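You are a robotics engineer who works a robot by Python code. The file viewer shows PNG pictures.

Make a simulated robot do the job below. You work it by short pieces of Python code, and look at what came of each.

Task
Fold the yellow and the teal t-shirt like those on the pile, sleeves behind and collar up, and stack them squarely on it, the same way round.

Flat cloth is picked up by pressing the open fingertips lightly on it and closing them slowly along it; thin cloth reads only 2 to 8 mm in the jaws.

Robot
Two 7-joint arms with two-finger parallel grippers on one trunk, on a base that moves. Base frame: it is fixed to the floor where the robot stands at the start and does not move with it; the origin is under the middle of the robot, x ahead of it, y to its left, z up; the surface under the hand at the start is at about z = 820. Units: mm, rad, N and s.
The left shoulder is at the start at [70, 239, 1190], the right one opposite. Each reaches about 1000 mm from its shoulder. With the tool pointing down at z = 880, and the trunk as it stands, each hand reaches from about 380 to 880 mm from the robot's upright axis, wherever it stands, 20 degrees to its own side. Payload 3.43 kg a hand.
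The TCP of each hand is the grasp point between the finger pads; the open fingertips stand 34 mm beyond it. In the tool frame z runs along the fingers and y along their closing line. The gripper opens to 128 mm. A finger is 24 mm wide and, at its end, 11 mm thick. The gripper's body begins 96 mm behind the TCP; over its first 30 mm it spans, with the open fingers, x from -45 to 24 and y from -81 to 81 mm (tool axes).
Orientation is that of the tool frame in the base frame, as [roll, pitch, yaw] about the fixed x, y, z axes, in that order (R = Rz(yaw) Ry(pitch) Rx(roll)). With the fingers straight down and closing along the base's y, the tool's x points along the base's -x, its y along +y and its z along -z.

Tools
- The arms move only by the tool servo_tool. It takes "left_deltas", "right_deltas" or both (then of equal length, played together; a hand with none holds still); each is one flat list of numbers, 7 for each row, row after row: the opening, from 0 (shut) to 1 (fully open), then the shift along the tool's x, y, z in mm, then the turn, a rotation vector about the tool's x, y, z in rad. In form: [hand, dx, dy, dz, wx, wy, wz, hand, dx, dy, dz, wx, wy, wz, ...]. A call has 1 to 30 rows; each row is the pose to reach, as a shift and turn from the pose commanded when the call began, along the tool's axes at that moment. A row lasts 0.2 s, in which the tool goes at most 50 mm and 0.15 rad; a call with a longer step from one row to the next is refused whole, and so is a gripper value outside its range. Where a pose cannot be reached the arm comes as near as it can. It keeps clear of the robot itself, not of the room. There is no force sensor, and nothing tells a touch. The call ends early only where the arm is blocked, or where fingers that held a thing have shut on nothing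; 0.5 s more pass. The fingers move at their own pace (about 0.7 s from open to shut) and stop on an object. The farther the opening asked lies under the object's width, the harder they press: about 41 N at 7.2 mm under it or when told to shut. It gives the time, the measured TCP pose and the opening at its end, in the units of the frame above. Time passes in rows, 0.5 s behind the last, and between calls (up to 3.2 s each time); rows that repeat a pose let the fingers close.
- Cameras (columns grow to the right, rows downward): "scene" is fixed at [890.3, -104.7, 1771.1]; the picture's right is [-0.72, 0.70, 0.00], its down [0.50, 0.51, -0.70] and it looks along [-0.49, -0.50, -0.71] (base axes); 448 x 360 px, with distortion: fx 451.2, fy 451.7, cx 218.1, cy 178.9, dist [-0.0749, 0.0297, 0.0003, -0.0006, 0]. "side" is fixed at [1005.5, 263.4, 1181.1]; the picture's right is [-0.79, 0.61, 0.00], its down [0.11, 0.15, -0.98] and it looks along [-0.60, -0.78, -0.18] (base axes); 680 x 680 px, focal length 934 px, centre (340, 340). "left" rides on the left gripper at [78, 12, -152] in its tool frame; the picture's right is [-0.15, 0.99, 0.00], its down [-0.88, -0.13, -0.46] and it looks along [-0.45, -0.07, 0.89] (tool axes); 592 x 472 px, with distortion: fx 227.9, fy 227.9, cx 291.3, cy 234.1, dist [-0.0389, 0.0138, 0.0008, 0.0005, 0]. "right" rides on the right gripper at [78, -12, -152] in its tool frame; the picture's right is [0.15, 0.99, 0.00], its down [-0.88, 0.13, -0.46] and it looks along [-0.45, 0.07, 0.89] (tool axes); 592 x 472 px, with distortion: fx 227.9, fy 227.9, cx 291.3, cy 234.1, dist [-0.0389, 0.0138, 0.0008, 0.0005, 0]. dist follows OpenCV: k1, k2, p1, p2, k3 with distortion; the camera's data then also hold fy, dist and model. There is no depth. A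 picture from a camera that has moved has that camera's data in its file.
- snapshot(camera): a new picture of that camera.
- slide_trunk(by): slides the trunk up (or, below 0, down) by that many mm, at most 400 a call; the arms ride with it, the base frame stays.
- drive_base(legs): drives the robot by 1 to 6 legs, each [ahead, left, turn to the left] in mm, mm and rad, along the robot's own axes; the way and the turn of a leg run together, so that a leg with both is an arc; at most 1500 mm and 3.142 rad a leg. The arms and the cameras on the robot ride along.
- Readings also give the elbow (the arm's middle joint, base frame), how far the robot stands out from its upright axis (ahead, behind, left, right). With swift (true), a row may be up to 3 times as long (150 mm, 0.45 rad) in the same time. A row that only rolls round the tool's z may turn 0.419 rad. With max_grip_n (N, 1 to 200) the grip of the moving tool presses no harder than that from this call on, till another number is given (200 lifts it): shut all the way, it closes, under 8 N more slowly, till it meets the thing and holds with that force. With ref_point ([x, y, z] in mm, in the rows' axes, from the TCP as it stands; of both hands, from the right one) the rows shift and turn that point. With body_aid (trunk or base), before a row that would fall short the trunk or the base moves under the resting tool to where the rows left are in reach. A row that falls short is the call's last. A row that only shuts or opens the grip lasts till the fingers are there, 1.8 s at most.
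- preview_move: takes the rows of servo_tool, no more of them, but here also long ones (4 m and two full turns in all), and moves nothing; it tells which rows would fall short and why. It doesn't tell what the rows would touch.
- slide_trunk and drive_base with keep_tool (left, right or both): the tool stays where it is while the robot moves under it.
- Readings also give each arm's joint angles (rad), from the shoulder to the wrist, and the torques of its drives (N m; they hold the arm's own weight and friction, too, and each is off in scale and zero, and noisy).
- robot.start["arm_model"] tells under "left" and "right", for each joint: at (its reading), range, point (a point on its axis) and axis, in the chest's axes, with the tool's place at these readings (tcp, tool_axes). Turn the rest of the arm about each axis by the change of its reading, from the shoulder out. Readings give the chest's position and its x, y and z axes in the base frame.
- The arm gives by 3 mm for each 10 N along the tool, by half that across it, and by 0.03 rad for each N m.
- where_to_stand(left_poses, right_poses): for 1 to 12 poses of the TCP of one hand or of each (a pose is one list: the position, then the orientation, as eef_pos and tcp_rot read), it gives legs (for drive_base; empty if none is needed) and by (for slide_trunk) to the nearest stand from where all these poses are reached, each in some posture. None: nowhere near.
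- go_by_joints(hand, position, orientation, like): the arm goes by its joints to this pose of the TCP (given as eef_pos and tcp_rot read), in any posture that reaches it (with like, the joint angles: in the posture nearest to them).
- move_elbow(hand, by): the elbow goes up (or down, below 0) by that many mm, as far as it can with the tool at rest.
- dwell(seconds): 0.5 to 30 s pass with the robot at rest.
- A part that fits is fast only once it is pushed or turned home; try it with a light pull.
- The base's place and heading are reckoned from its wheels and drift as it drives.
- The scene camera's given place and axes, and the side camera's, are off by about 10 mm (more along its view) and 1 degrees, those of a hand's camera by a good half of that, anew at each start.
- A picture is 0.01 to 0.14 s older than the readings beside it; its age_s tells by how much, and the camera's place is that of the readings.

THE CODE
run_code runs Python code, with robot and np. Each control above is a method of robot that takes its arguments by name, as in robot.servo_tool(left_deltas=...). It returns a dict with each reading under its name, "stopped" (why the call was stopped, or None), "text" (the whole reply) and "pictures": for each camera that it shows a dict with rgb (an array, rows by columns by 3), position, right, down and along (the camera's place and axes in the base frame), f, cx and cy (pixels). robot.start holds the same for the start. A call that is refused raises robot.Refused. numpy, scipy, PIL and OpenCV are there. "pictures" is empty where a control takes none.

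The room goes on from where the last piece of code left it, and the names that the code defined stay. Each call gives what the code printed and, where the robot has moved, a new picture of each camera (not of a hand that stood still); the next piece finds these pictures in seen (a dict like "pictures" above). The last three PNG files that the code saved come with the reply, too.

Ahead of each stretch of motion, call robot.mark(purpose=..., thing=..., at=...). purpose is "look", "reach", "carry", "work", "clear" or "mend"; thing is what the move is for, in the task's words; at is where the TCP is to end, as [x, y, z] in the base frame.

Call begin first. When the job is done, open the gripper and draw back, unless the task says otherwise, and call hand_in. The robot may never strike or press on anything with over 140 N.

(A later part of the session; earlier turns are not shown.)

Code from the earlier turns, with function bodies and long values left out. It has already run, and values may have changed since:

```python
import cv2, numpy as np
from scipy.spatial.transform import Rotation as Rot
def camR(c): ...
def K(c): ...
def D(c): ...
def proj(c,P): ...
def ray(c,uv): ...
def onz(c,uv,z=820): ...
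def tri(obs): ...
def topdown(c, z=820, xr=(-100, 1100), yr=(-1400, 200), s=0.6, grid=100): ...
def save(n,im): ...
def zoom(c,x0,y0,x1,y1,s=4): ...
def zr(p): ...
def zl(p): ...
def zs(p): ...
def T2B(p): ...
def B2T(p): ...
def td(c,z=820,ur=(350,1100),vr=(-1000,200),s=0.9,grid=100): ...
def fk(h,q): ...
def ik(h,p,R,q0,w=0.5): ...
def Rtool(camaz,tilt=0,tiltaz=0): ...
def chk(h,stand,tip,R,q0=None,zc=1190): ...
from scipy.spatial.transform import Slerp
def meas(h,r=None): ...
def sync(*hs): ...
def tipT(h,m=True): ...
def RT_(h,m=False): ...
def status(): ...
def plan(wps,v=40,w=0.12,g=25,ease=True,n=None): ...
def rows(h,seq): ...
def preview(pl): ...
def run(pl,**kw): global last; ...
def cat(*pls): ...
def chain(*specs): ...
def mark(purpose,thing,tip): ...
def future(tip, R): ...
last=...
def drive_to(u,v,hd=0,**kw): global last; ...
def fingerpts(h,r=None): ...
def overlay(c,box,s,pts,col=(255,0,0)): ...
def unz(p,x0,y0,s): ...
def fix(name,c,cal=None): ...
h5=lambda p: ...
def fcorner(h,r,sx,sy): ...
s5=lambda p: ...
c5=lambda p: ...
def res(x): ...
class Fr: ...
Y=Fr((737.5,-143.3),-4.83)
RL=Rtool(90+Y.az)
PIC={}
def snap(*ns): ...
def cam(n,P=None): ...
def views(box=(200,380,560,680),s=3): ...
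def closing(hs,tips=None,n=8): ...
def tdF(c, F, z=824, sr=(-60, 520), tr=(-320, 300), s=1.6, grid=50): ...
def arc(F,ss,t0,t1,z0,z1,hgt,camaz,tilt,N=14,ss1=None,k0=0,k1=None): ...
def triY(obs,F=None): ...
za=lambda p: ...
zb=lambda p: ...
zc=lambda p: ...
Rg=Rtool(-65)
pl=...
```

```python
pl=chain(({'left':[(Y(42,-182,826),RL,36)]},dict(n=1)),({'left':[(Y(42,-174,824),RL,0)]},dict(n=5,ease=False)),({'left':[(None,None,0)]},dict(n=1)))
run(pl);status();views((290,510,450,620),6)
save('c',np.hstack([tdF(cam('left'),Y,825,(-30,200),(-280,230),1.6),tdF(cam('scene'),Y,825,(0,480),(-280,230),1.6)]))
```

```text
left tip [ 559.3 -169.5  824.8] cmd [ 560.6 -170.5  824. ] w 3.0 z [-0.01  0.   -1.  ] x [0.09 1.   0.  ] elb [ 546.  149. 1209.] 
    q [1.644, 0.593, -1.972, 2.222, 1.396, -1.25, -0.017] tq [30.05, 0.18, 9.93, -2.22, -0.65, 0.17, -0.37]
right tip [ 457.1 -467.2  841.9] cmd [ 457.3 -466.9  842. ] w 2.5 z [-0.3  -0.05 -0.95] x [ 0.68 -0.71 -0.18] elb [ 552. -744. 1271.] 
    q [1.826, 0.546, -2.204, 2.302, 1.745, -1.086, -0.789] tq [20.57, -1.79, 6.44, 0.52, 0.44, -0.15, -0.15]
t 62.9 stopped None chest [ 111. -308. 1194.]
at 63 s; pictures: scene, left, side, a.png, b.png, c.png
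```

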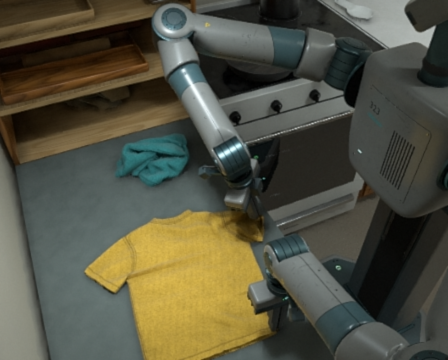

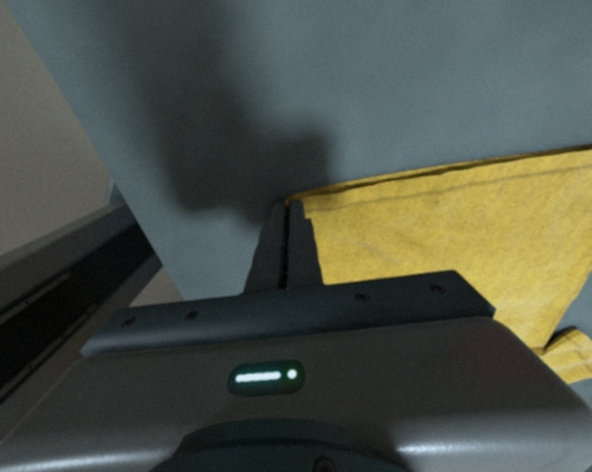

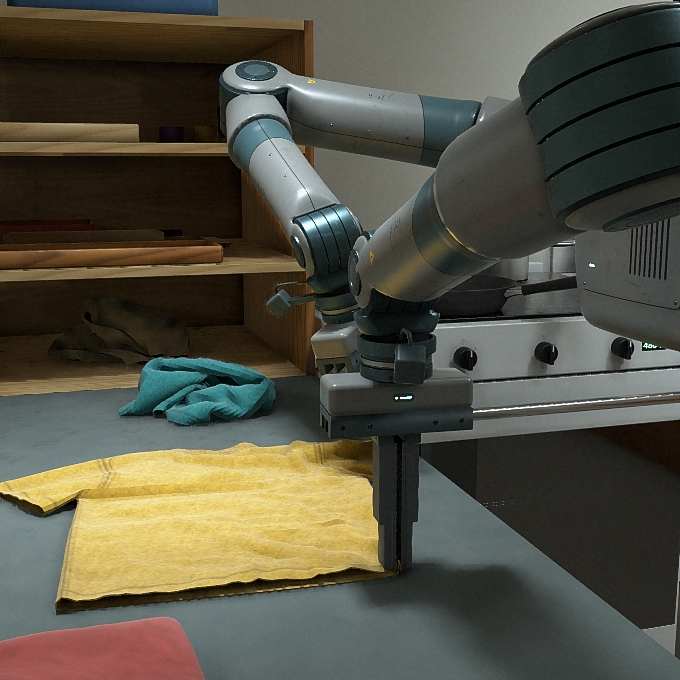

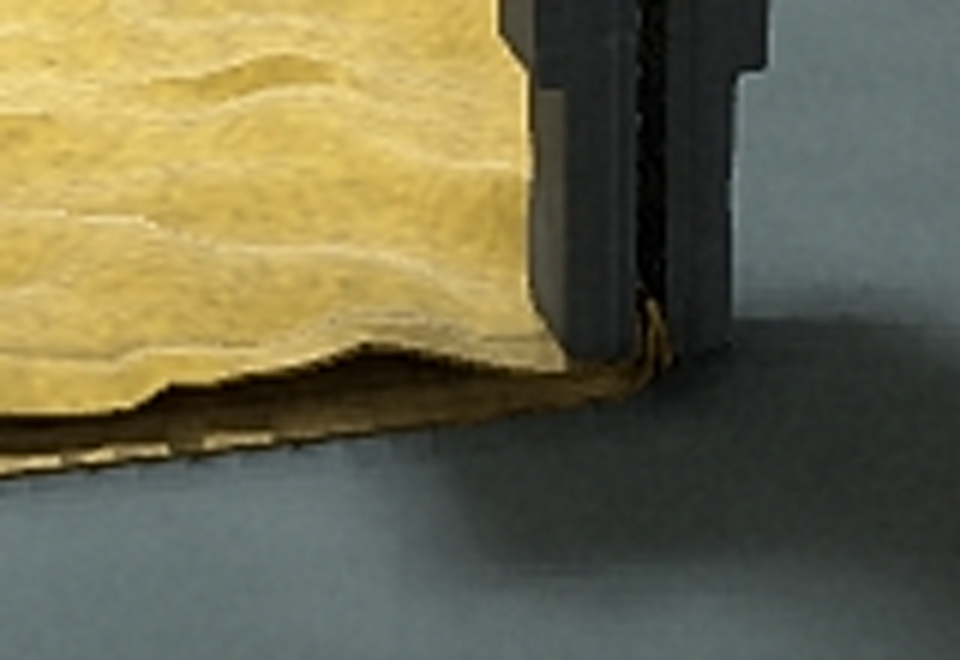

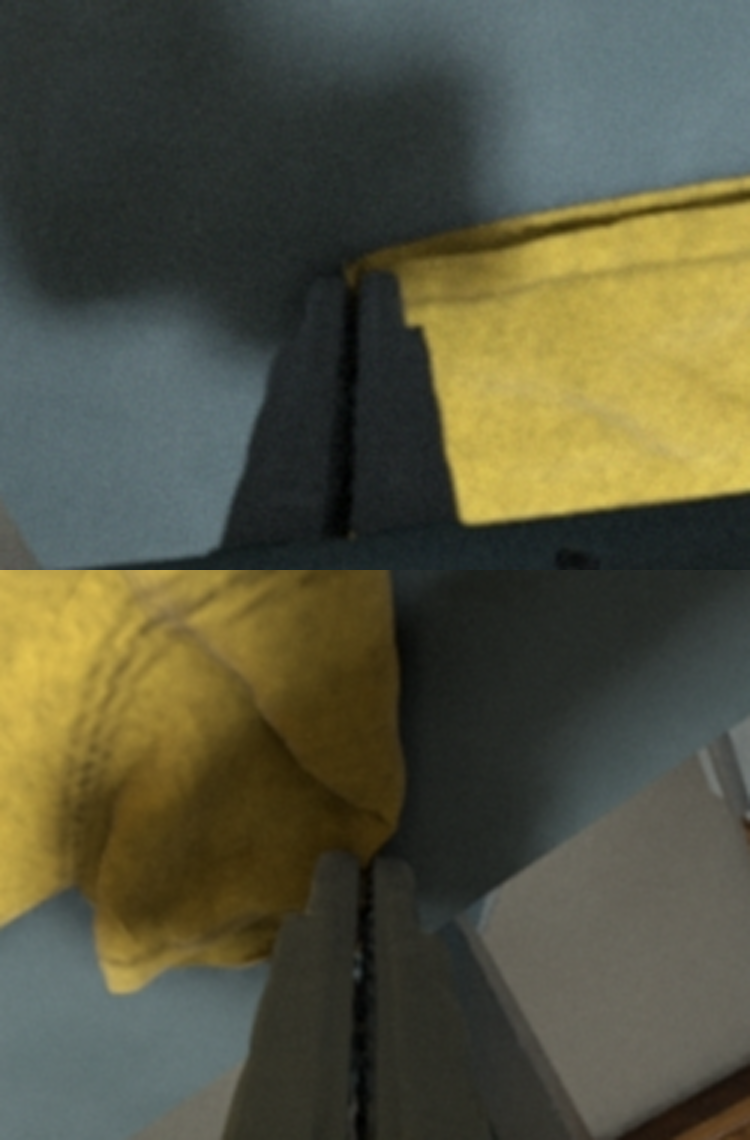

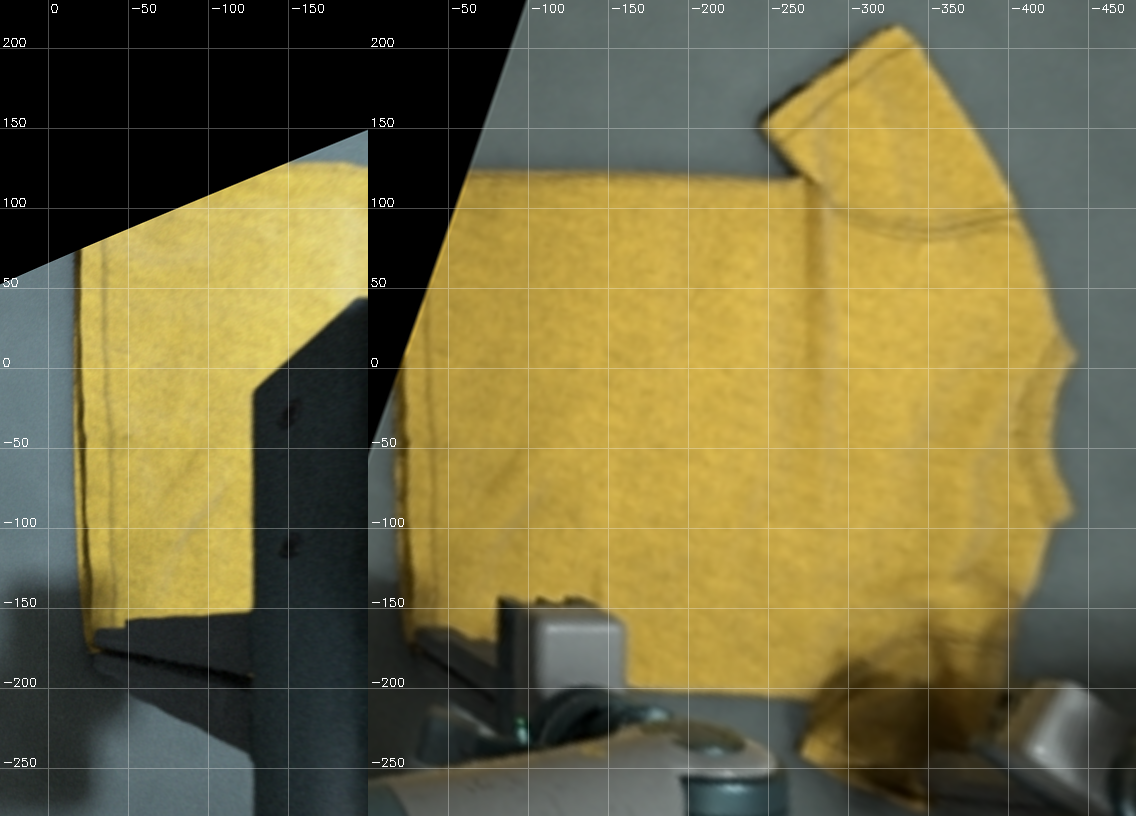

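```python
def slerp_path(Rs,N):
    return Slerp(np.linspace(0,1,len(Rs)),Rot.from_matrix(Rs))(np.arange(1,N+1)/N).as_matrix()
aL=arc(Y,42,-174,-87,825,835,34,90,42,ss1=40)
aR=arc(Y,346,-252,-3,842,836,88,-90,0,ss1=342)
Rs=slerp_path([RT_('right'),Rtool(-95,38,92),Rtool(-153,40,117)],14)
aR=[(p,R,0) for (p,_,_),R in zip(aR,Rs)]
pl=plan({'left':aL,'right':aR},v=25);preview(pl)
```

```text
20 rows; every row is in reach
at 63 s; pictures: scene, side
```

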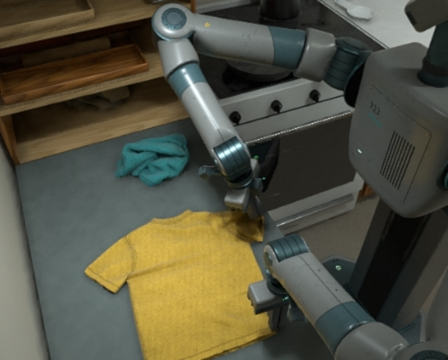

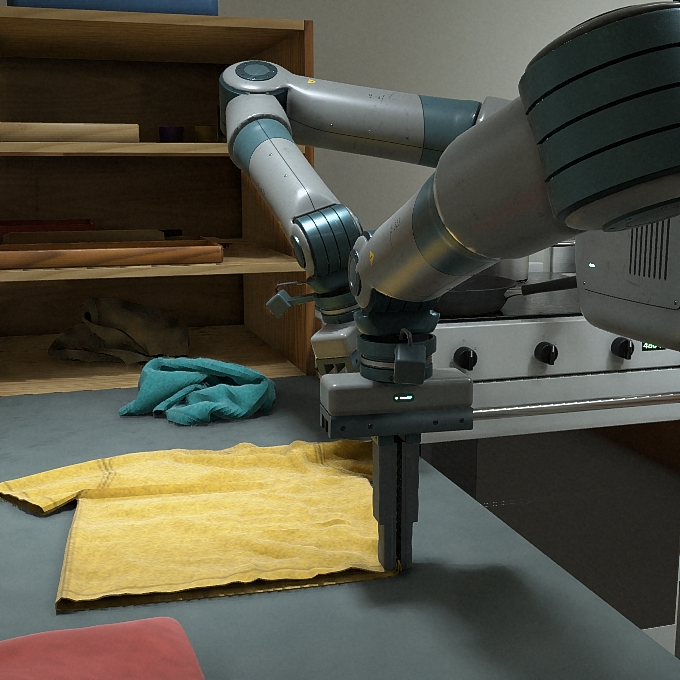

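```python
def simarm(h,seq,step=2,show=True):
    o=np.array(last['chest position']);A=np.array(last['chest axes']).T;q=np.array(last[h+'_joint angles']);out=[]
    for p,R,g in seq[::step]+[seq[-1]]:
        q,e=ik(h,A.T@(p-o),A.T@R,q,w=1);pts=B2T(fk(h,q)[2]@A.T+o);out.append(pts)
        if show: print(B2T(p+34*R[:,2]).round(),'e',round(e,1),'elb',pts[3].round(),'wr',pts[5].round(),q)
    return np.array(out)
o=simarm('right',pl['right'],3)
if o[:,3,1].min()>-860:
    mark('work','yellow t-shirt',aR[-1][0]);run(pl);status();views((100,400,420,630),3.5)
    save('c',np.hstack([tdF(cam('left'),Y,828,(-30,200),(-180,230),1.8),tdF(cam('right'),Y,828,(150,480),(-180,230),1.8)]))
```

```text
[ 458. -467.  849.] e 0.0 elb [ 542. -758. 1273.] wr [ 541. -464. 1106.] [ 1.83  0.59 -2.2   2.3   1.77 -1.07 -0.8 ]
[ 479. -468.  890.] e 0.0 elb [ 483. -836. 1276.] wr [ 553. -533. 1142.] [ 1.89  0.82 -2.15  2.31  1.87 -0.98 -0.76]
[ 526. -472.  919.] e 0.0 elb [ 432. -885. 1261.] wr [ 572. -596. 1154.] [ 1.89  0.99 -2.11  2.24  1.96 -0.89 -0.74]
[ 588. -476.  926.] e 0.0 elb [ 409. -903. 1243.] wr [ 595. -641. 1140.] [ 1.84  1.06 -2.09  2.14  2.03 -0.75 -0.68]
[ 644. -480.  913.] e 0.0 elb [ 456. -868. 1246.] wr [ 673. -636. 1132.] [ 1.81  0.93 -2.08  1.89  2.22 -0.87 -0.54]
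[ 686. -482.  884.] e 0.0 elb [ 497. -830. 1232.] wr [ 739. -635. 1100.] [ 1.74  0.8  -2.1   1.63  2.38 -0.98 -0.41]
[ 705. -484.  843.] e 0.0 elb [ 525. -798. 1206.] wr [ 780. -638. 1052.] [ 1.65  0.7  -2.13  1.42  2.51 -1.07 -0.25]
[ 706. -484.  836.] e 0.0 elb [ 528. -793. 1201.] wr [ 785. -638. 1043.] [ 1.64  0.69 -2.14  1.39  2.53 -1.08 -0.22]
at 63 s; pictures: none, as the robot has not moved
```

```python
Rs=slerp_path([RT_('right'),Rtool(-95,18,140),Rtool(-150,36,128)],14)
aR=[(p,R,0) for (p,_,_),R in zip(aR,Rs)]
pl=plan({'left':aL,'right':aR},v=25)
o=simarm('right',pl['right'],3)
if o[:,3,1].min()>-860:
    mark('work','yellow t-shirt',aR[-1][0]);run(pl);status();views((100,400,420,630),3.5)
    save('c',np.hstack([tdF(cam('left'),Y,828,(-30,200),(-180,230),1.8),tdF(cam('right'),Y,828,(150,480),(-180,230),1.8)]))
```

```text
[ 459. -467.  851.] e 0.0 elb [ 546. -751. 1276.] wr [ 542. -457. 1108.] [ 1.84  0.57 -2.2   2.29  1.78 -1.09 -0.77]
[ 490. -469.  900.] e 0.0 elb [ 515. -787. 1305.] wr [ 571. -489. 1156.] [ 1.94  0.67 -2.17  2.25  1.93 -1.09 -0.61]
[ 556. -474.  925.] e 0.0 elb [ 499. -804. 1314.] wr [ 625. -519. 1182.] [ 1.98  0.72 -2.16  2.09  2.04 -1.1  -0.49]
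[ 625. -478.  920.] e 0.0 elb [ 513. -794. 1297.] wr [ 704. -545. 1170.] [ 1.92  0.69 -2.15  1.82  2.19 -1.14 -0.43]
[ 680. -482.  890.] e 0.0 elb [ 536. -774. 1260.] wr [ 774. -574. 1126.] [ 1.8   0.63 -2.15  1.53  2.34 -1.2  -0.35]
[ 704. -484.  844.] e 0.0 elb [ 547. -764. 1218.] wr [ 803. -604. 1065.] [ 1.68  0.61 -2.16  1.35  2.47 -1.18 -0.21]
[ 706. -484.  836.] e 0.0 elb [ 547. -764. 1211.] wr [ 803. -609. 1055.] [ 1.66  0.61 -2.17  1.33  2.49 -1.18 -0.18]
left tip [ 647.6 -176.2  835.4] cmd [ 647.4 -175.8  835. ] w 3.0 z [-0.67  0.06 -0.74] x [0.08 1.   0.  ] elb [ 592.   29. 1153.] 
    q [1.496, 0.293, -1.899, 1.164, 2.14, -1.763, -0.831] tq [40.58, 1.42, 8.3, -2.25, 0.53, -0.41, -0.22]
right tip [ 704.9 -483.6  836.7] cmd [ 705.7 -483.8  836. ] w 2.5 z [-0.36  0.46 -0.81] x [-0.85 -0.52  0.08] elb [ 540. -778. 1197.] 
    q [1.62, 0.644, -2.051, 1.368, 2.382, -1.206, -0.106] tq [27.23, -1.42, 8.7, -1.18, 0.74, -0.24, 0.04]
t 67.7 stopped None chest [ 113. -308. 1194.]
at 68 s; pictures: scene, right, left, side, a.png, b.png, c.png
```

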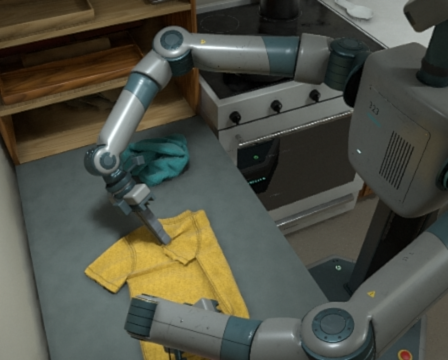

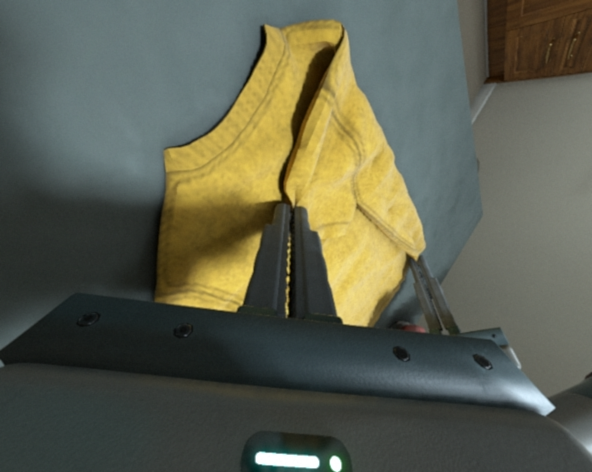

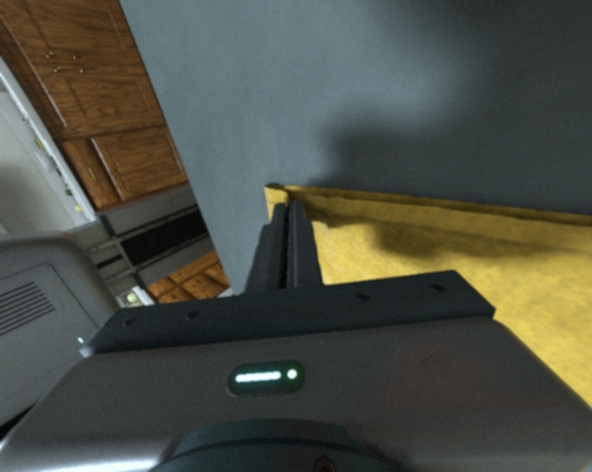

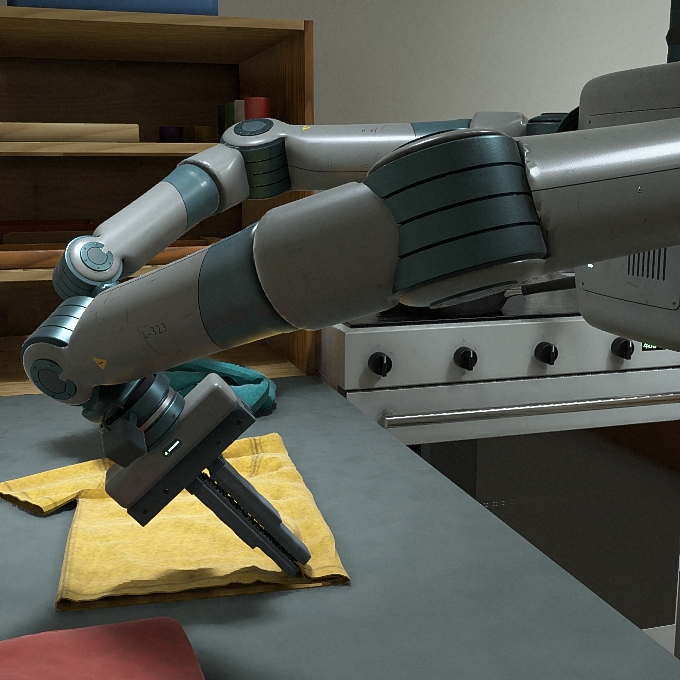

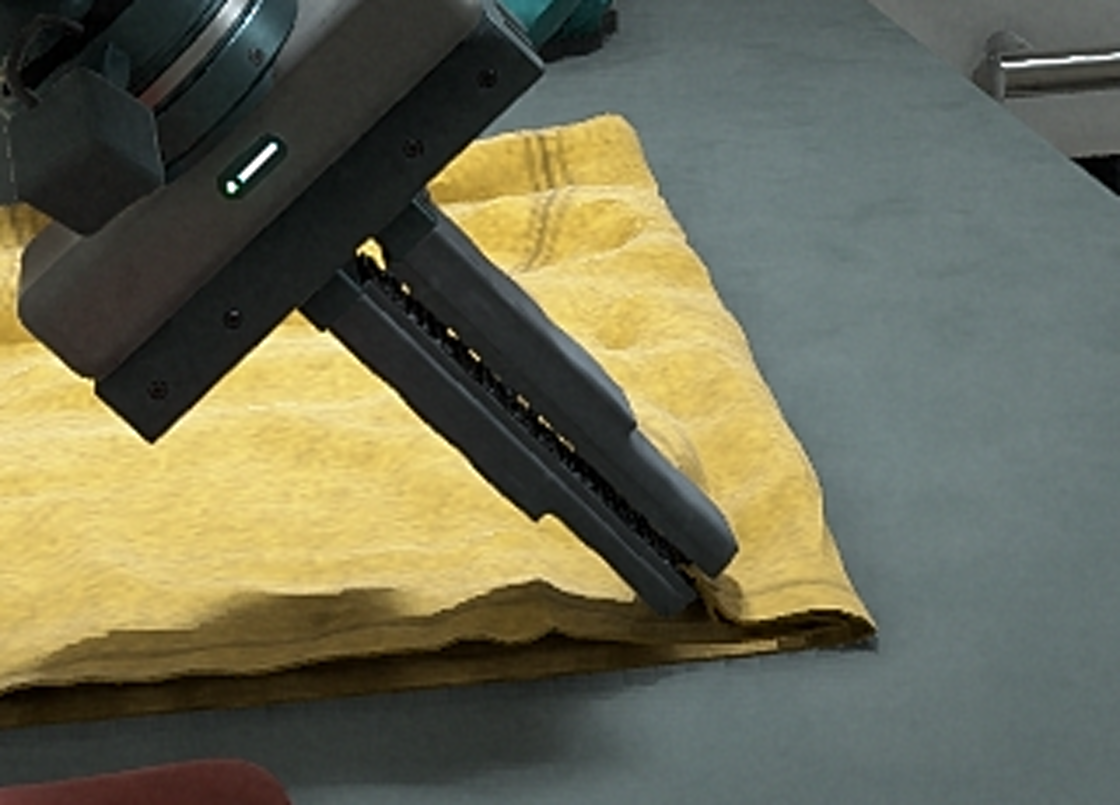

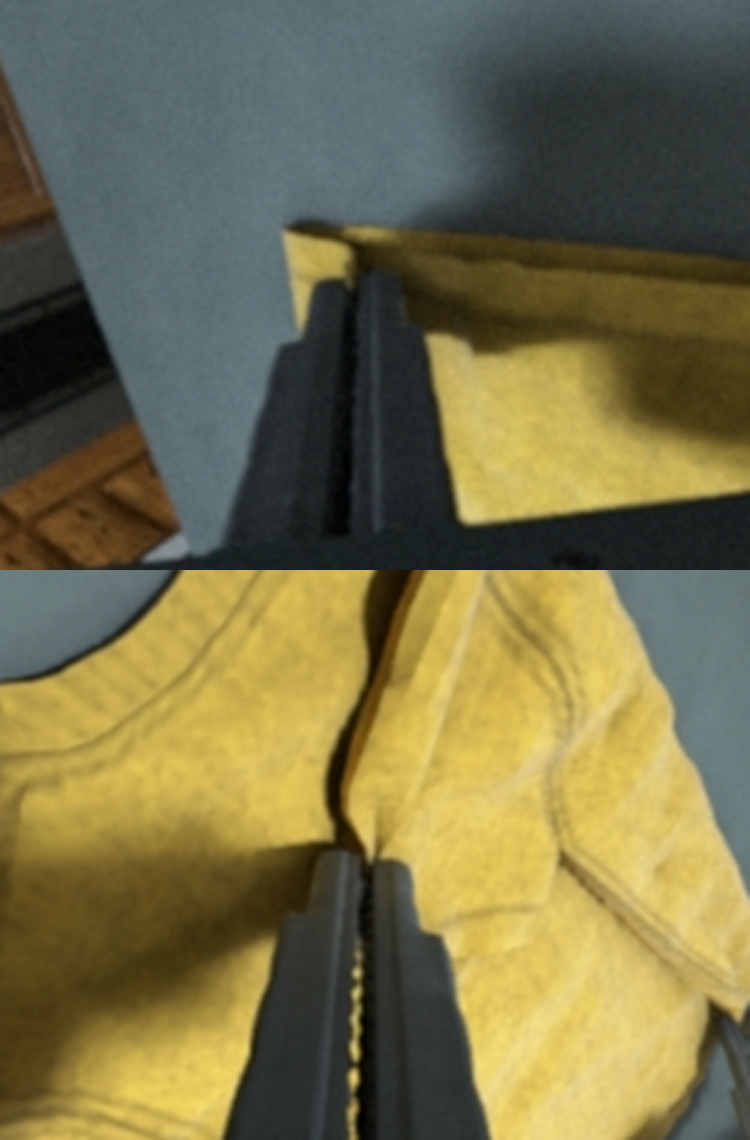

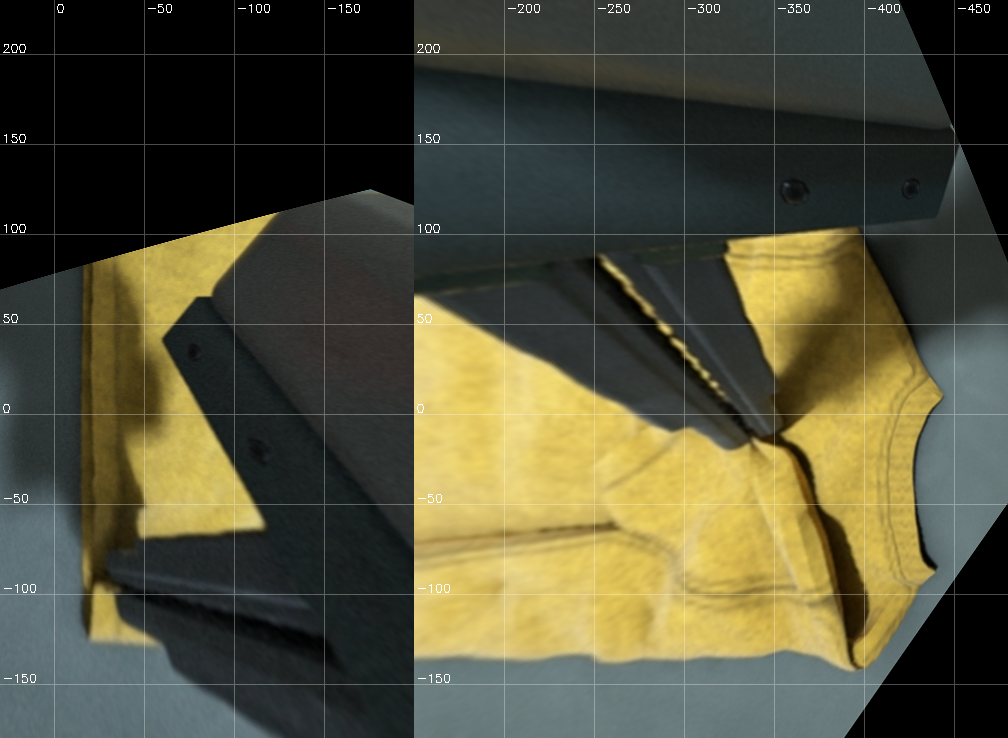

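```python
run(plan({'left':[(Y(40,-87,835),None,0)],'right':[(Y(342,6,835),None,0)]},n=1))
mark('reach','yellow t-shirt far side',Y(333,182,860))
RS=Rtool(-153)
pl=chain(({'left':[(Y(40,-83,839),None,20)],'right':[(Y(347,10,839),None,20)]},dict(n=2)),
 ({'left':[(Y(40,-60,850),None,26),(Y(42,10,885),Rtool(90+Y.az,22,180+Y.az),32),(Y(44,108,880),RL,36)],
   'right':[(Y(360,24,856),None,26),(Y(350,90,890),Rtool(-151,18,128),32),(Y(333,180,880),RS,36)]},dict(v=35)))
run(pl);status();views((0,380,400,680),2.5)
save('c',np.hstack([tdF(cam('left'),Y,825,(-30,200),(-180,260),1.8),tdF(cam('right'),Y,825,(150,480),(-180,260),1.8)]))
```

```text
left tip [ 841.4 -194.6  880.5] cmd [ 841.4 -196.2  880. ] w 34.5 z [-0. -0. -1.] x [ 0.08  1.   -0.  ] elb [ 592.   31. 1223.] 
    q [1.663, 0.298, -1.88, 1.182, 1.763, -1.342, -0.813] tq [41.21, 2.44, 9.62, -2.9, -0.08, 0.24, -0.27]
right tip [ 888.6 -489.6  880.4] cmd [ 888.8 -490.3  880. ] w 35.8 z [-0. -0. -1.] x [-0.89 -0.45  0.  ] elb [ 594. -638. 1250.] 
    q [1.745, 0.283, -2.155, 0.972, 2.026, -1.241, 0.099] tq [31.58, -0.96, 6.26, -3.21, -0.14, 0.03, -0.03]
t 71.7 stopped None chest [ 113. -308. 1194.]
at 72 s; pictures: scene, right, left, side, a.png, b.png, c.png
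```

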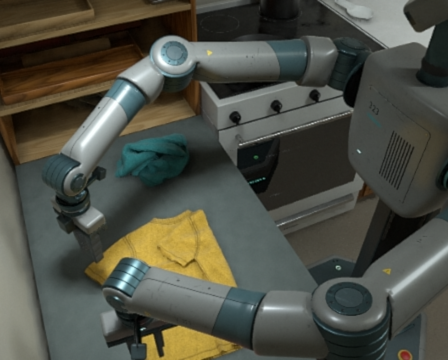

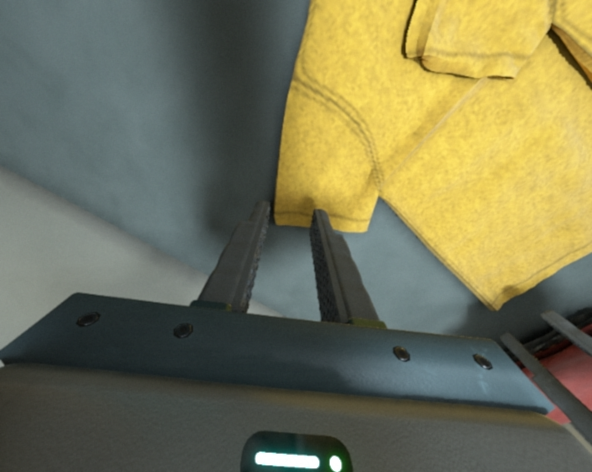

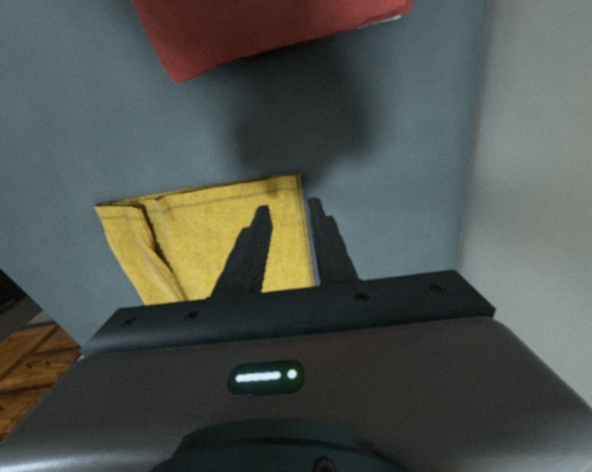

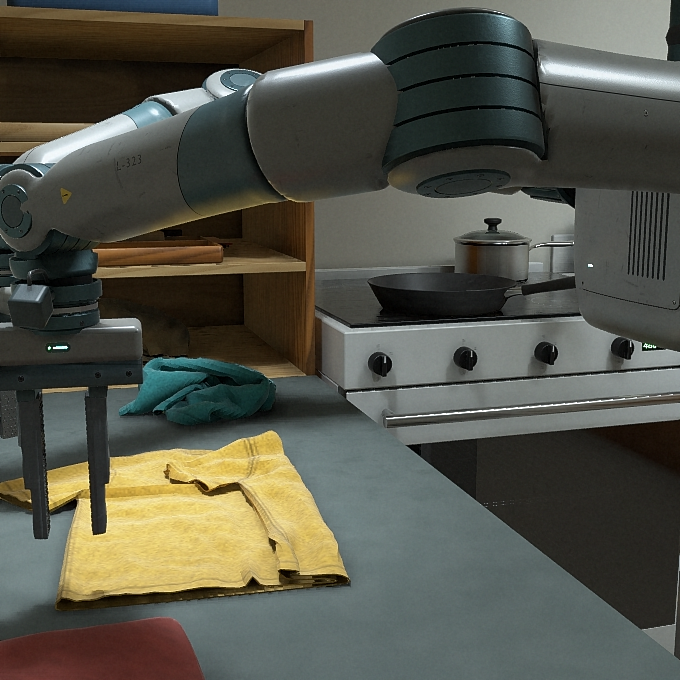

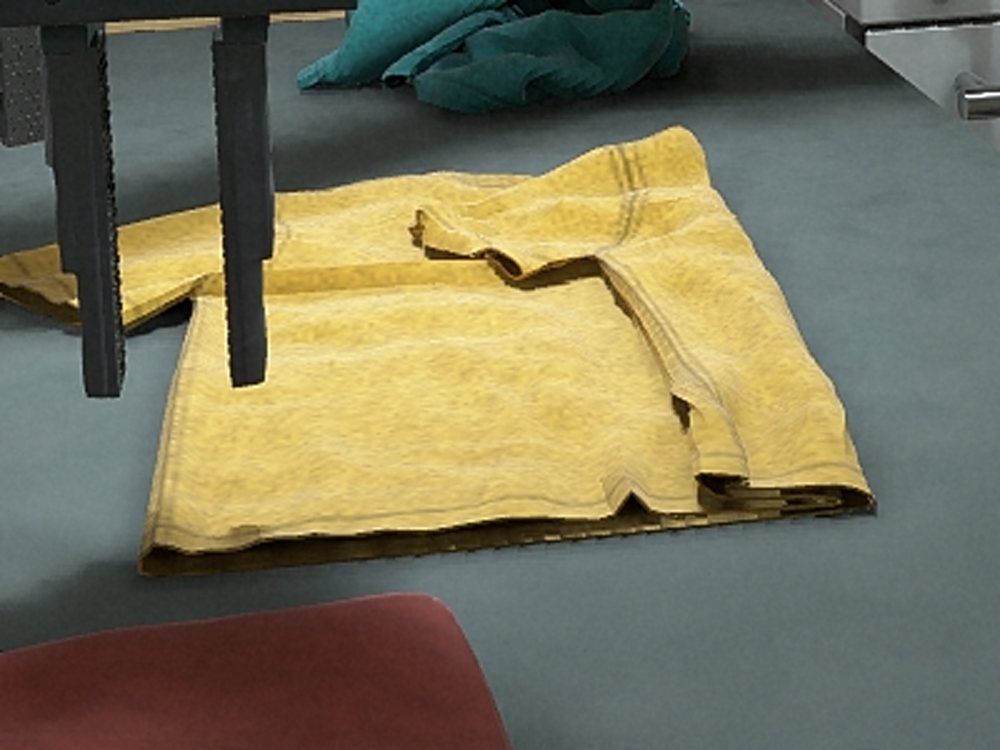

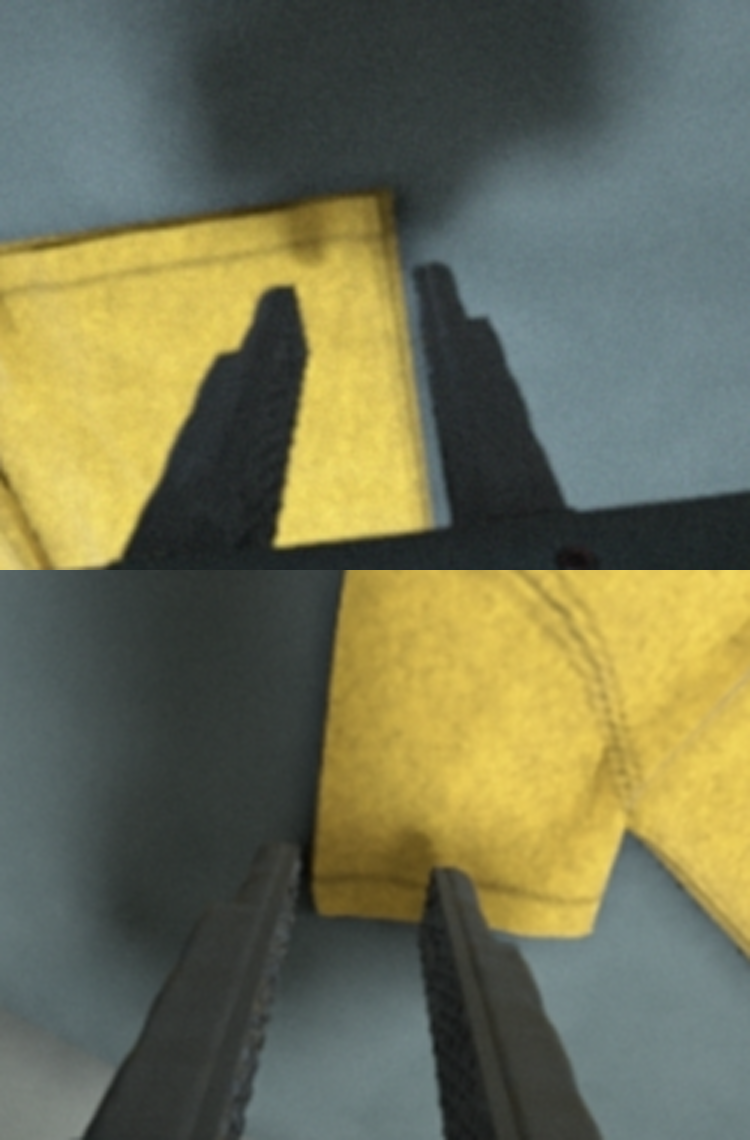

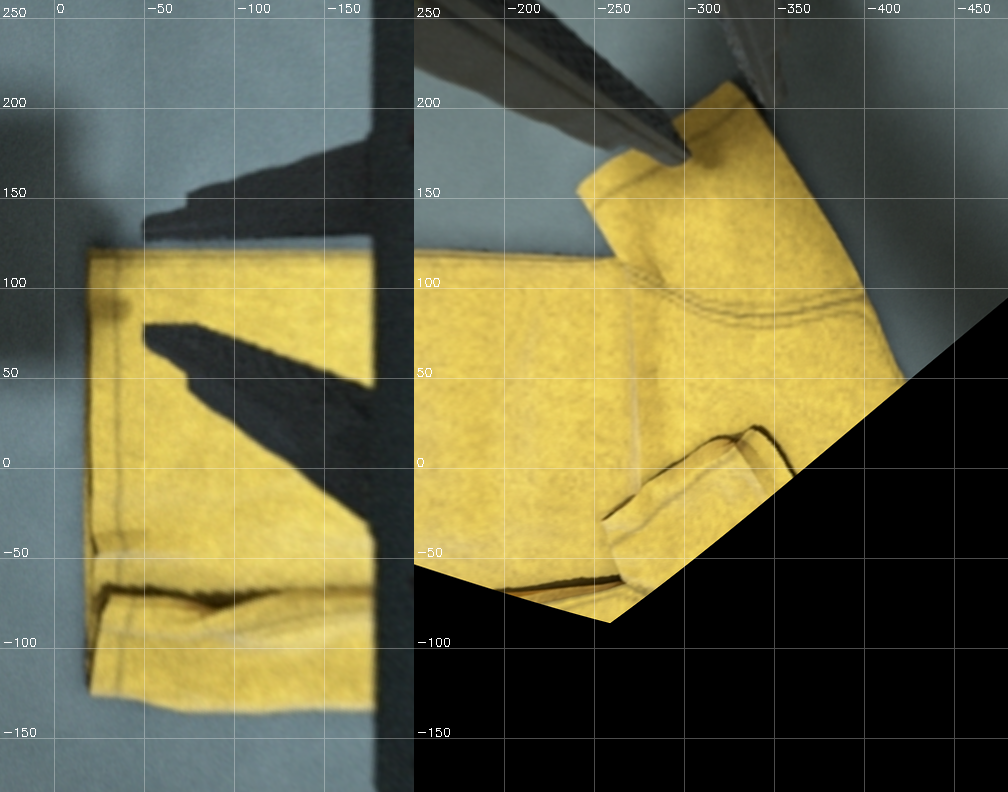

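```python
mark('reach','yellow t-shirt far side',Y(332,181,822))
pl=chain(({'left':[(Y(42,107,835),RL,34)],'right':[(Y(332,181,835),RS,34)]},dict(v=30)),
 ({'left':[(Y(42,107,819),RL,34)],'right':[(Y(332,181,819),RS,34)]},dict(n=2)),
 ({'left':[(None,None,34)],'right':[(None,None,34)]},dict(n=1)),
 ({'left':[(Y(42,93,820),RL,0)],'right':[(Y(320,174,820),RS,0)]},dict(n=7,ease=False)),
 ({'left':[(None,None,0)],'right':[(None,None,0)]},dict(n=1)))
run(pl);status();views((0,440,240,640),4)
```

```text
left tip [ 828.2 -192.   822.3] cmd [ 826.6 -193.   820. ] w 3.0 z [ 0.01 -0.   -1.  ] x [0.08 1.   0.  ] elb [ 592.   38. 1194.] 
    q [1.595, 0.312, -1.915, 1.229, 1.702, -1.255, -0.768] tq [36.56, 0.73, 8.18, -3.52, 0.45, -0.49, -0.35]
right tip [ 885.3 -478.3  822.5] cmd [ 883.9 -476.8  820. ] w 4.0 z [ 0. -0. -1.] x [-0.89 -0.45 -0.  ] elb [ 600. -629. 1212.] 
    q [1.653, 0.262, -2.142, 0.949, 1.972, -1.18, 0.124] tq [28.01, -3.11, 6.55, -1.93, 0.85, 0.27, 0.06]
t 74.6 stopped None chest [ 113. -308. 1194.]
at 75 s; pictures: scene, right, left, side, a.png, b.png
```

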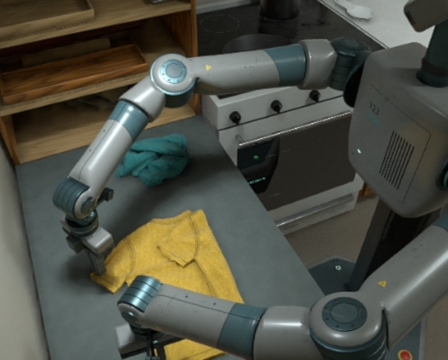

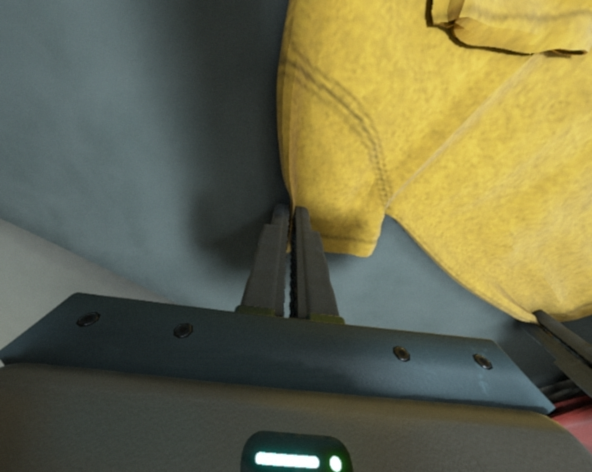

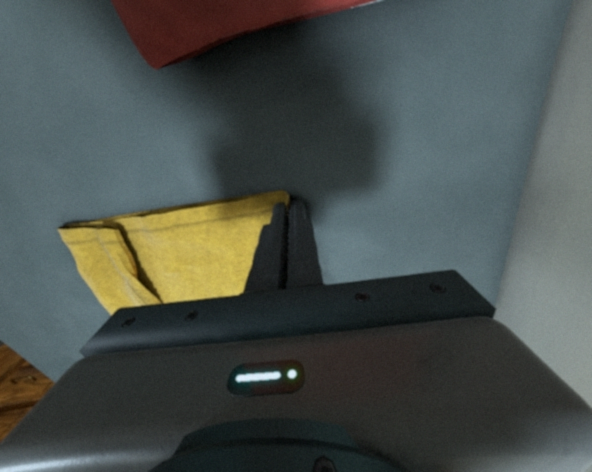

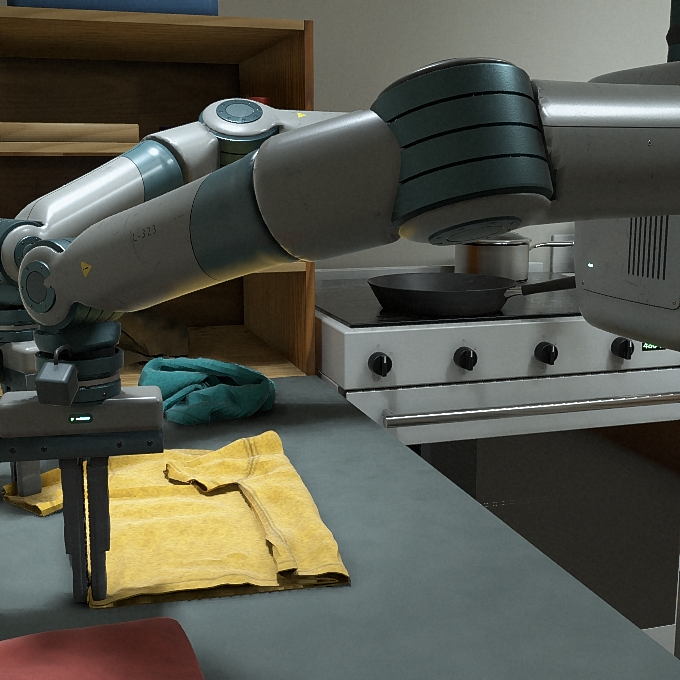

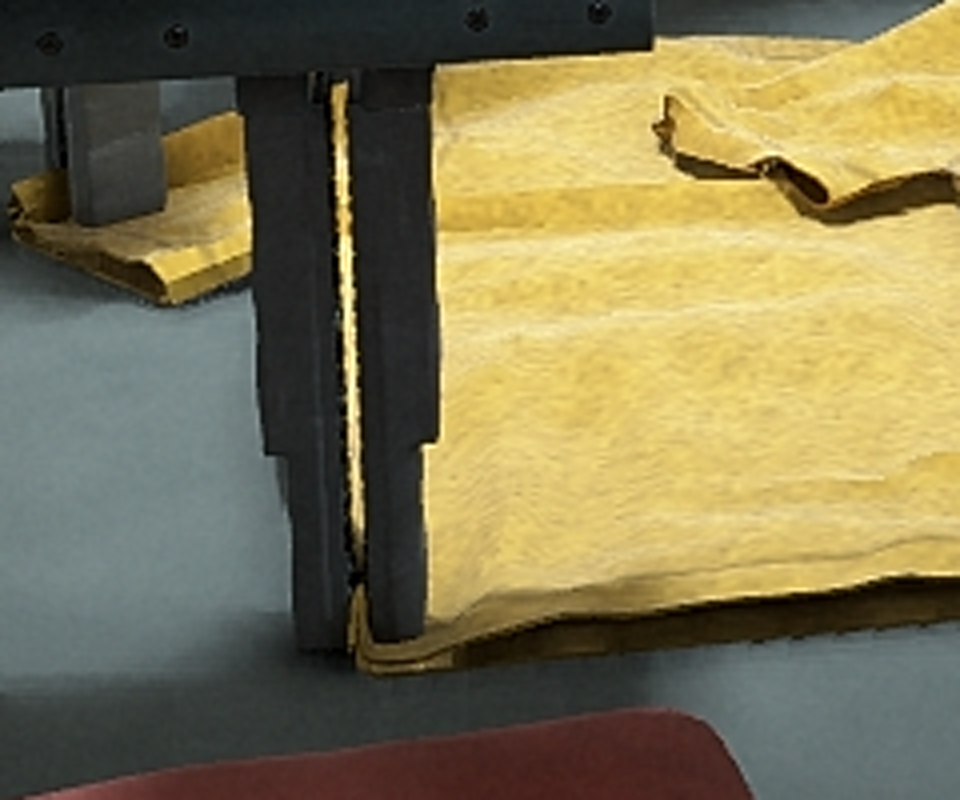

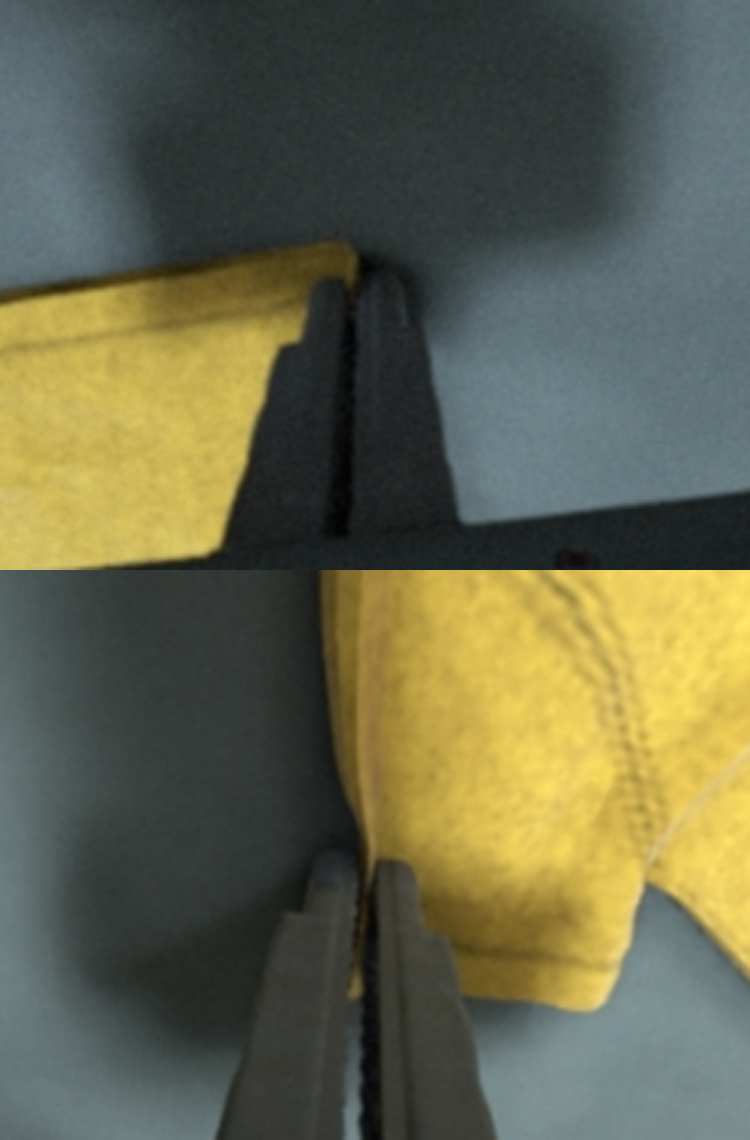

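```python
aL=arc(Y,42,93,-5,823,836,36,90,42)
aR=arc(Y,320,174,-92,823,843,98,-90,0,ss1=322)
Rs=slerp_path([RT_('right'),Rtool(-95,18,60),Rtool(-40,30,58)],14)
aR=[(p,R,0) for (p,_,_),R in zip(aR,Rs)]
pl=plan({'left':aL,'right':aR},v=25);preview(pl)
o=simarm('right',pl['right'],3)
```

```text
19 rows; every row is in reach
[ 883. -477.  830.] e 0.0 elb [ 600. -632. 1214.] wr [ 879. -479. 1100.] [ 1.66  0.28 -2.13  0.97  1.97 -1.17  0.07]
[ 861. -475.  881.] e 0.0 elb [ 579. -689. 1256.] wr [ 836. -497. 1149.] [ 1.76  0.42 -2.09  1.25  1.89 -1.09 -0.11]
[ 811. -471.  917.] e 0.0 elb [ 548. -749. 1281.] wr [ 774. -518. 1180.] [ 1.84  0.57 -2.06  1.55  1.82 -1.02 -0.28]
[ 746. -466.  931.] e 0.0 elb [ 513. -801. 1284.] wr [ 704. -539. 1187.] [ 1.87  0.71 -2.03  1.83  1.73 -0.95 -0.46]
[ 680. -461.  919.] e 0.0 elb [ 485. -836. 1276.] wr [ 622. -545. 1168.] [ 1.88  0.82 -2.06  2.1   1.49 -0.87 -0.53]
[ 632. -457.  883.] e 0.0 elb [ 469. -858. 1247.] wr [ 564. -557. 1125.] [ 1.81  0.89 -2.1   2.27  1.21 -0.79 -0.66]
[ 619. -456.  843.] e 0.0 elb [ 464. -866. 1220.] wr [ 547. -571. 1077.] [ 1.72  0.91 -2.16  2.28  1.02 -0.69 -0.85]
[ 619. -456.  843.] e 0.0 elb [ 464. -866. 1220.] wr [ 547. -571. 1077.] [ 1.72  0.91 -2.16  2.28  1.02 -0.69 -0.85]
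at 75 s; pictures: scene, side
```

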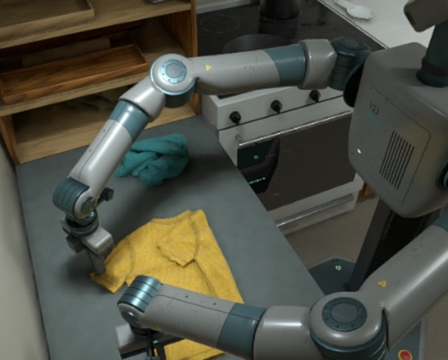

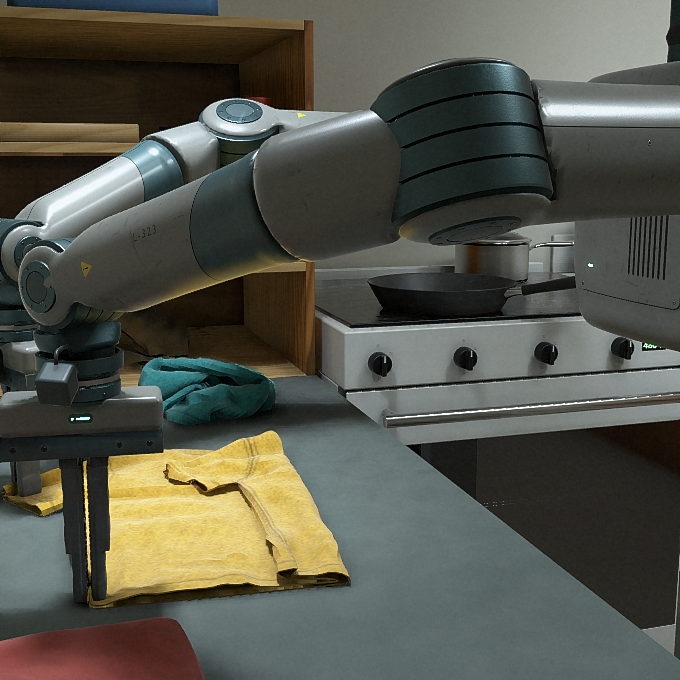

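```python
Rs=slerp_path([RT_('right'),Rtool(-95,14,55),Rtool(-40,26,50)],14)
aR=[(p,R,0) for (p,_,_),R in zip(aR,Rs)]
pl=plan({'left':aL,'right':aR},v=25)
print(simarm('right',pl['right'],3,False)[:,3,1].min())
mark('work','yellow t-shirt',aR[-1][0]);run(pl);status();views((60,400,380,630),3.5)
save('c',np.hstack([tdF(cam('left'),Y,829,(-30,200),(-180,130),2),tdF(cam('right'),Y,831,(150,480),(-180,130),2)]))
```

```text
-845.4788381077965
left tip [ 728.9 -183.4  836.4] cmd [ 729.  -184.7  836. ] w 3.0 z [ 0.67 -0.05 -0.74] x [0.08 1.   0.  ] elb [ 552.  137. 1185.] 
    q [1.585, 0.557, -2.094, 2.199, 0.485, -1.295, 0.323] tq [31.04, 1.6, 9.7, -0.82, -1.01, 0.01, -0.61]
right tip [ 617.8 -456.2  843.7] cmd [ 618.7 -456.4  843. ] w 4.0 z [ 0.28  0.33 -0.9 ] x [ 0.77 -0.64  0.  ] elb [ 483. -846. 1236.] 
    q [1.765, 0.84, -2.185, 2.32, 0.965, -0.801, -0.733] tq [18.45, -2.57, 7.85, 1.14, -0.42, 0.28, -0.04]
t 78.7 stopped None chest [ 111. -308. 1195.]
at 79 s; pictures: scene, right, left, side, a.png, b.png, c.png
```

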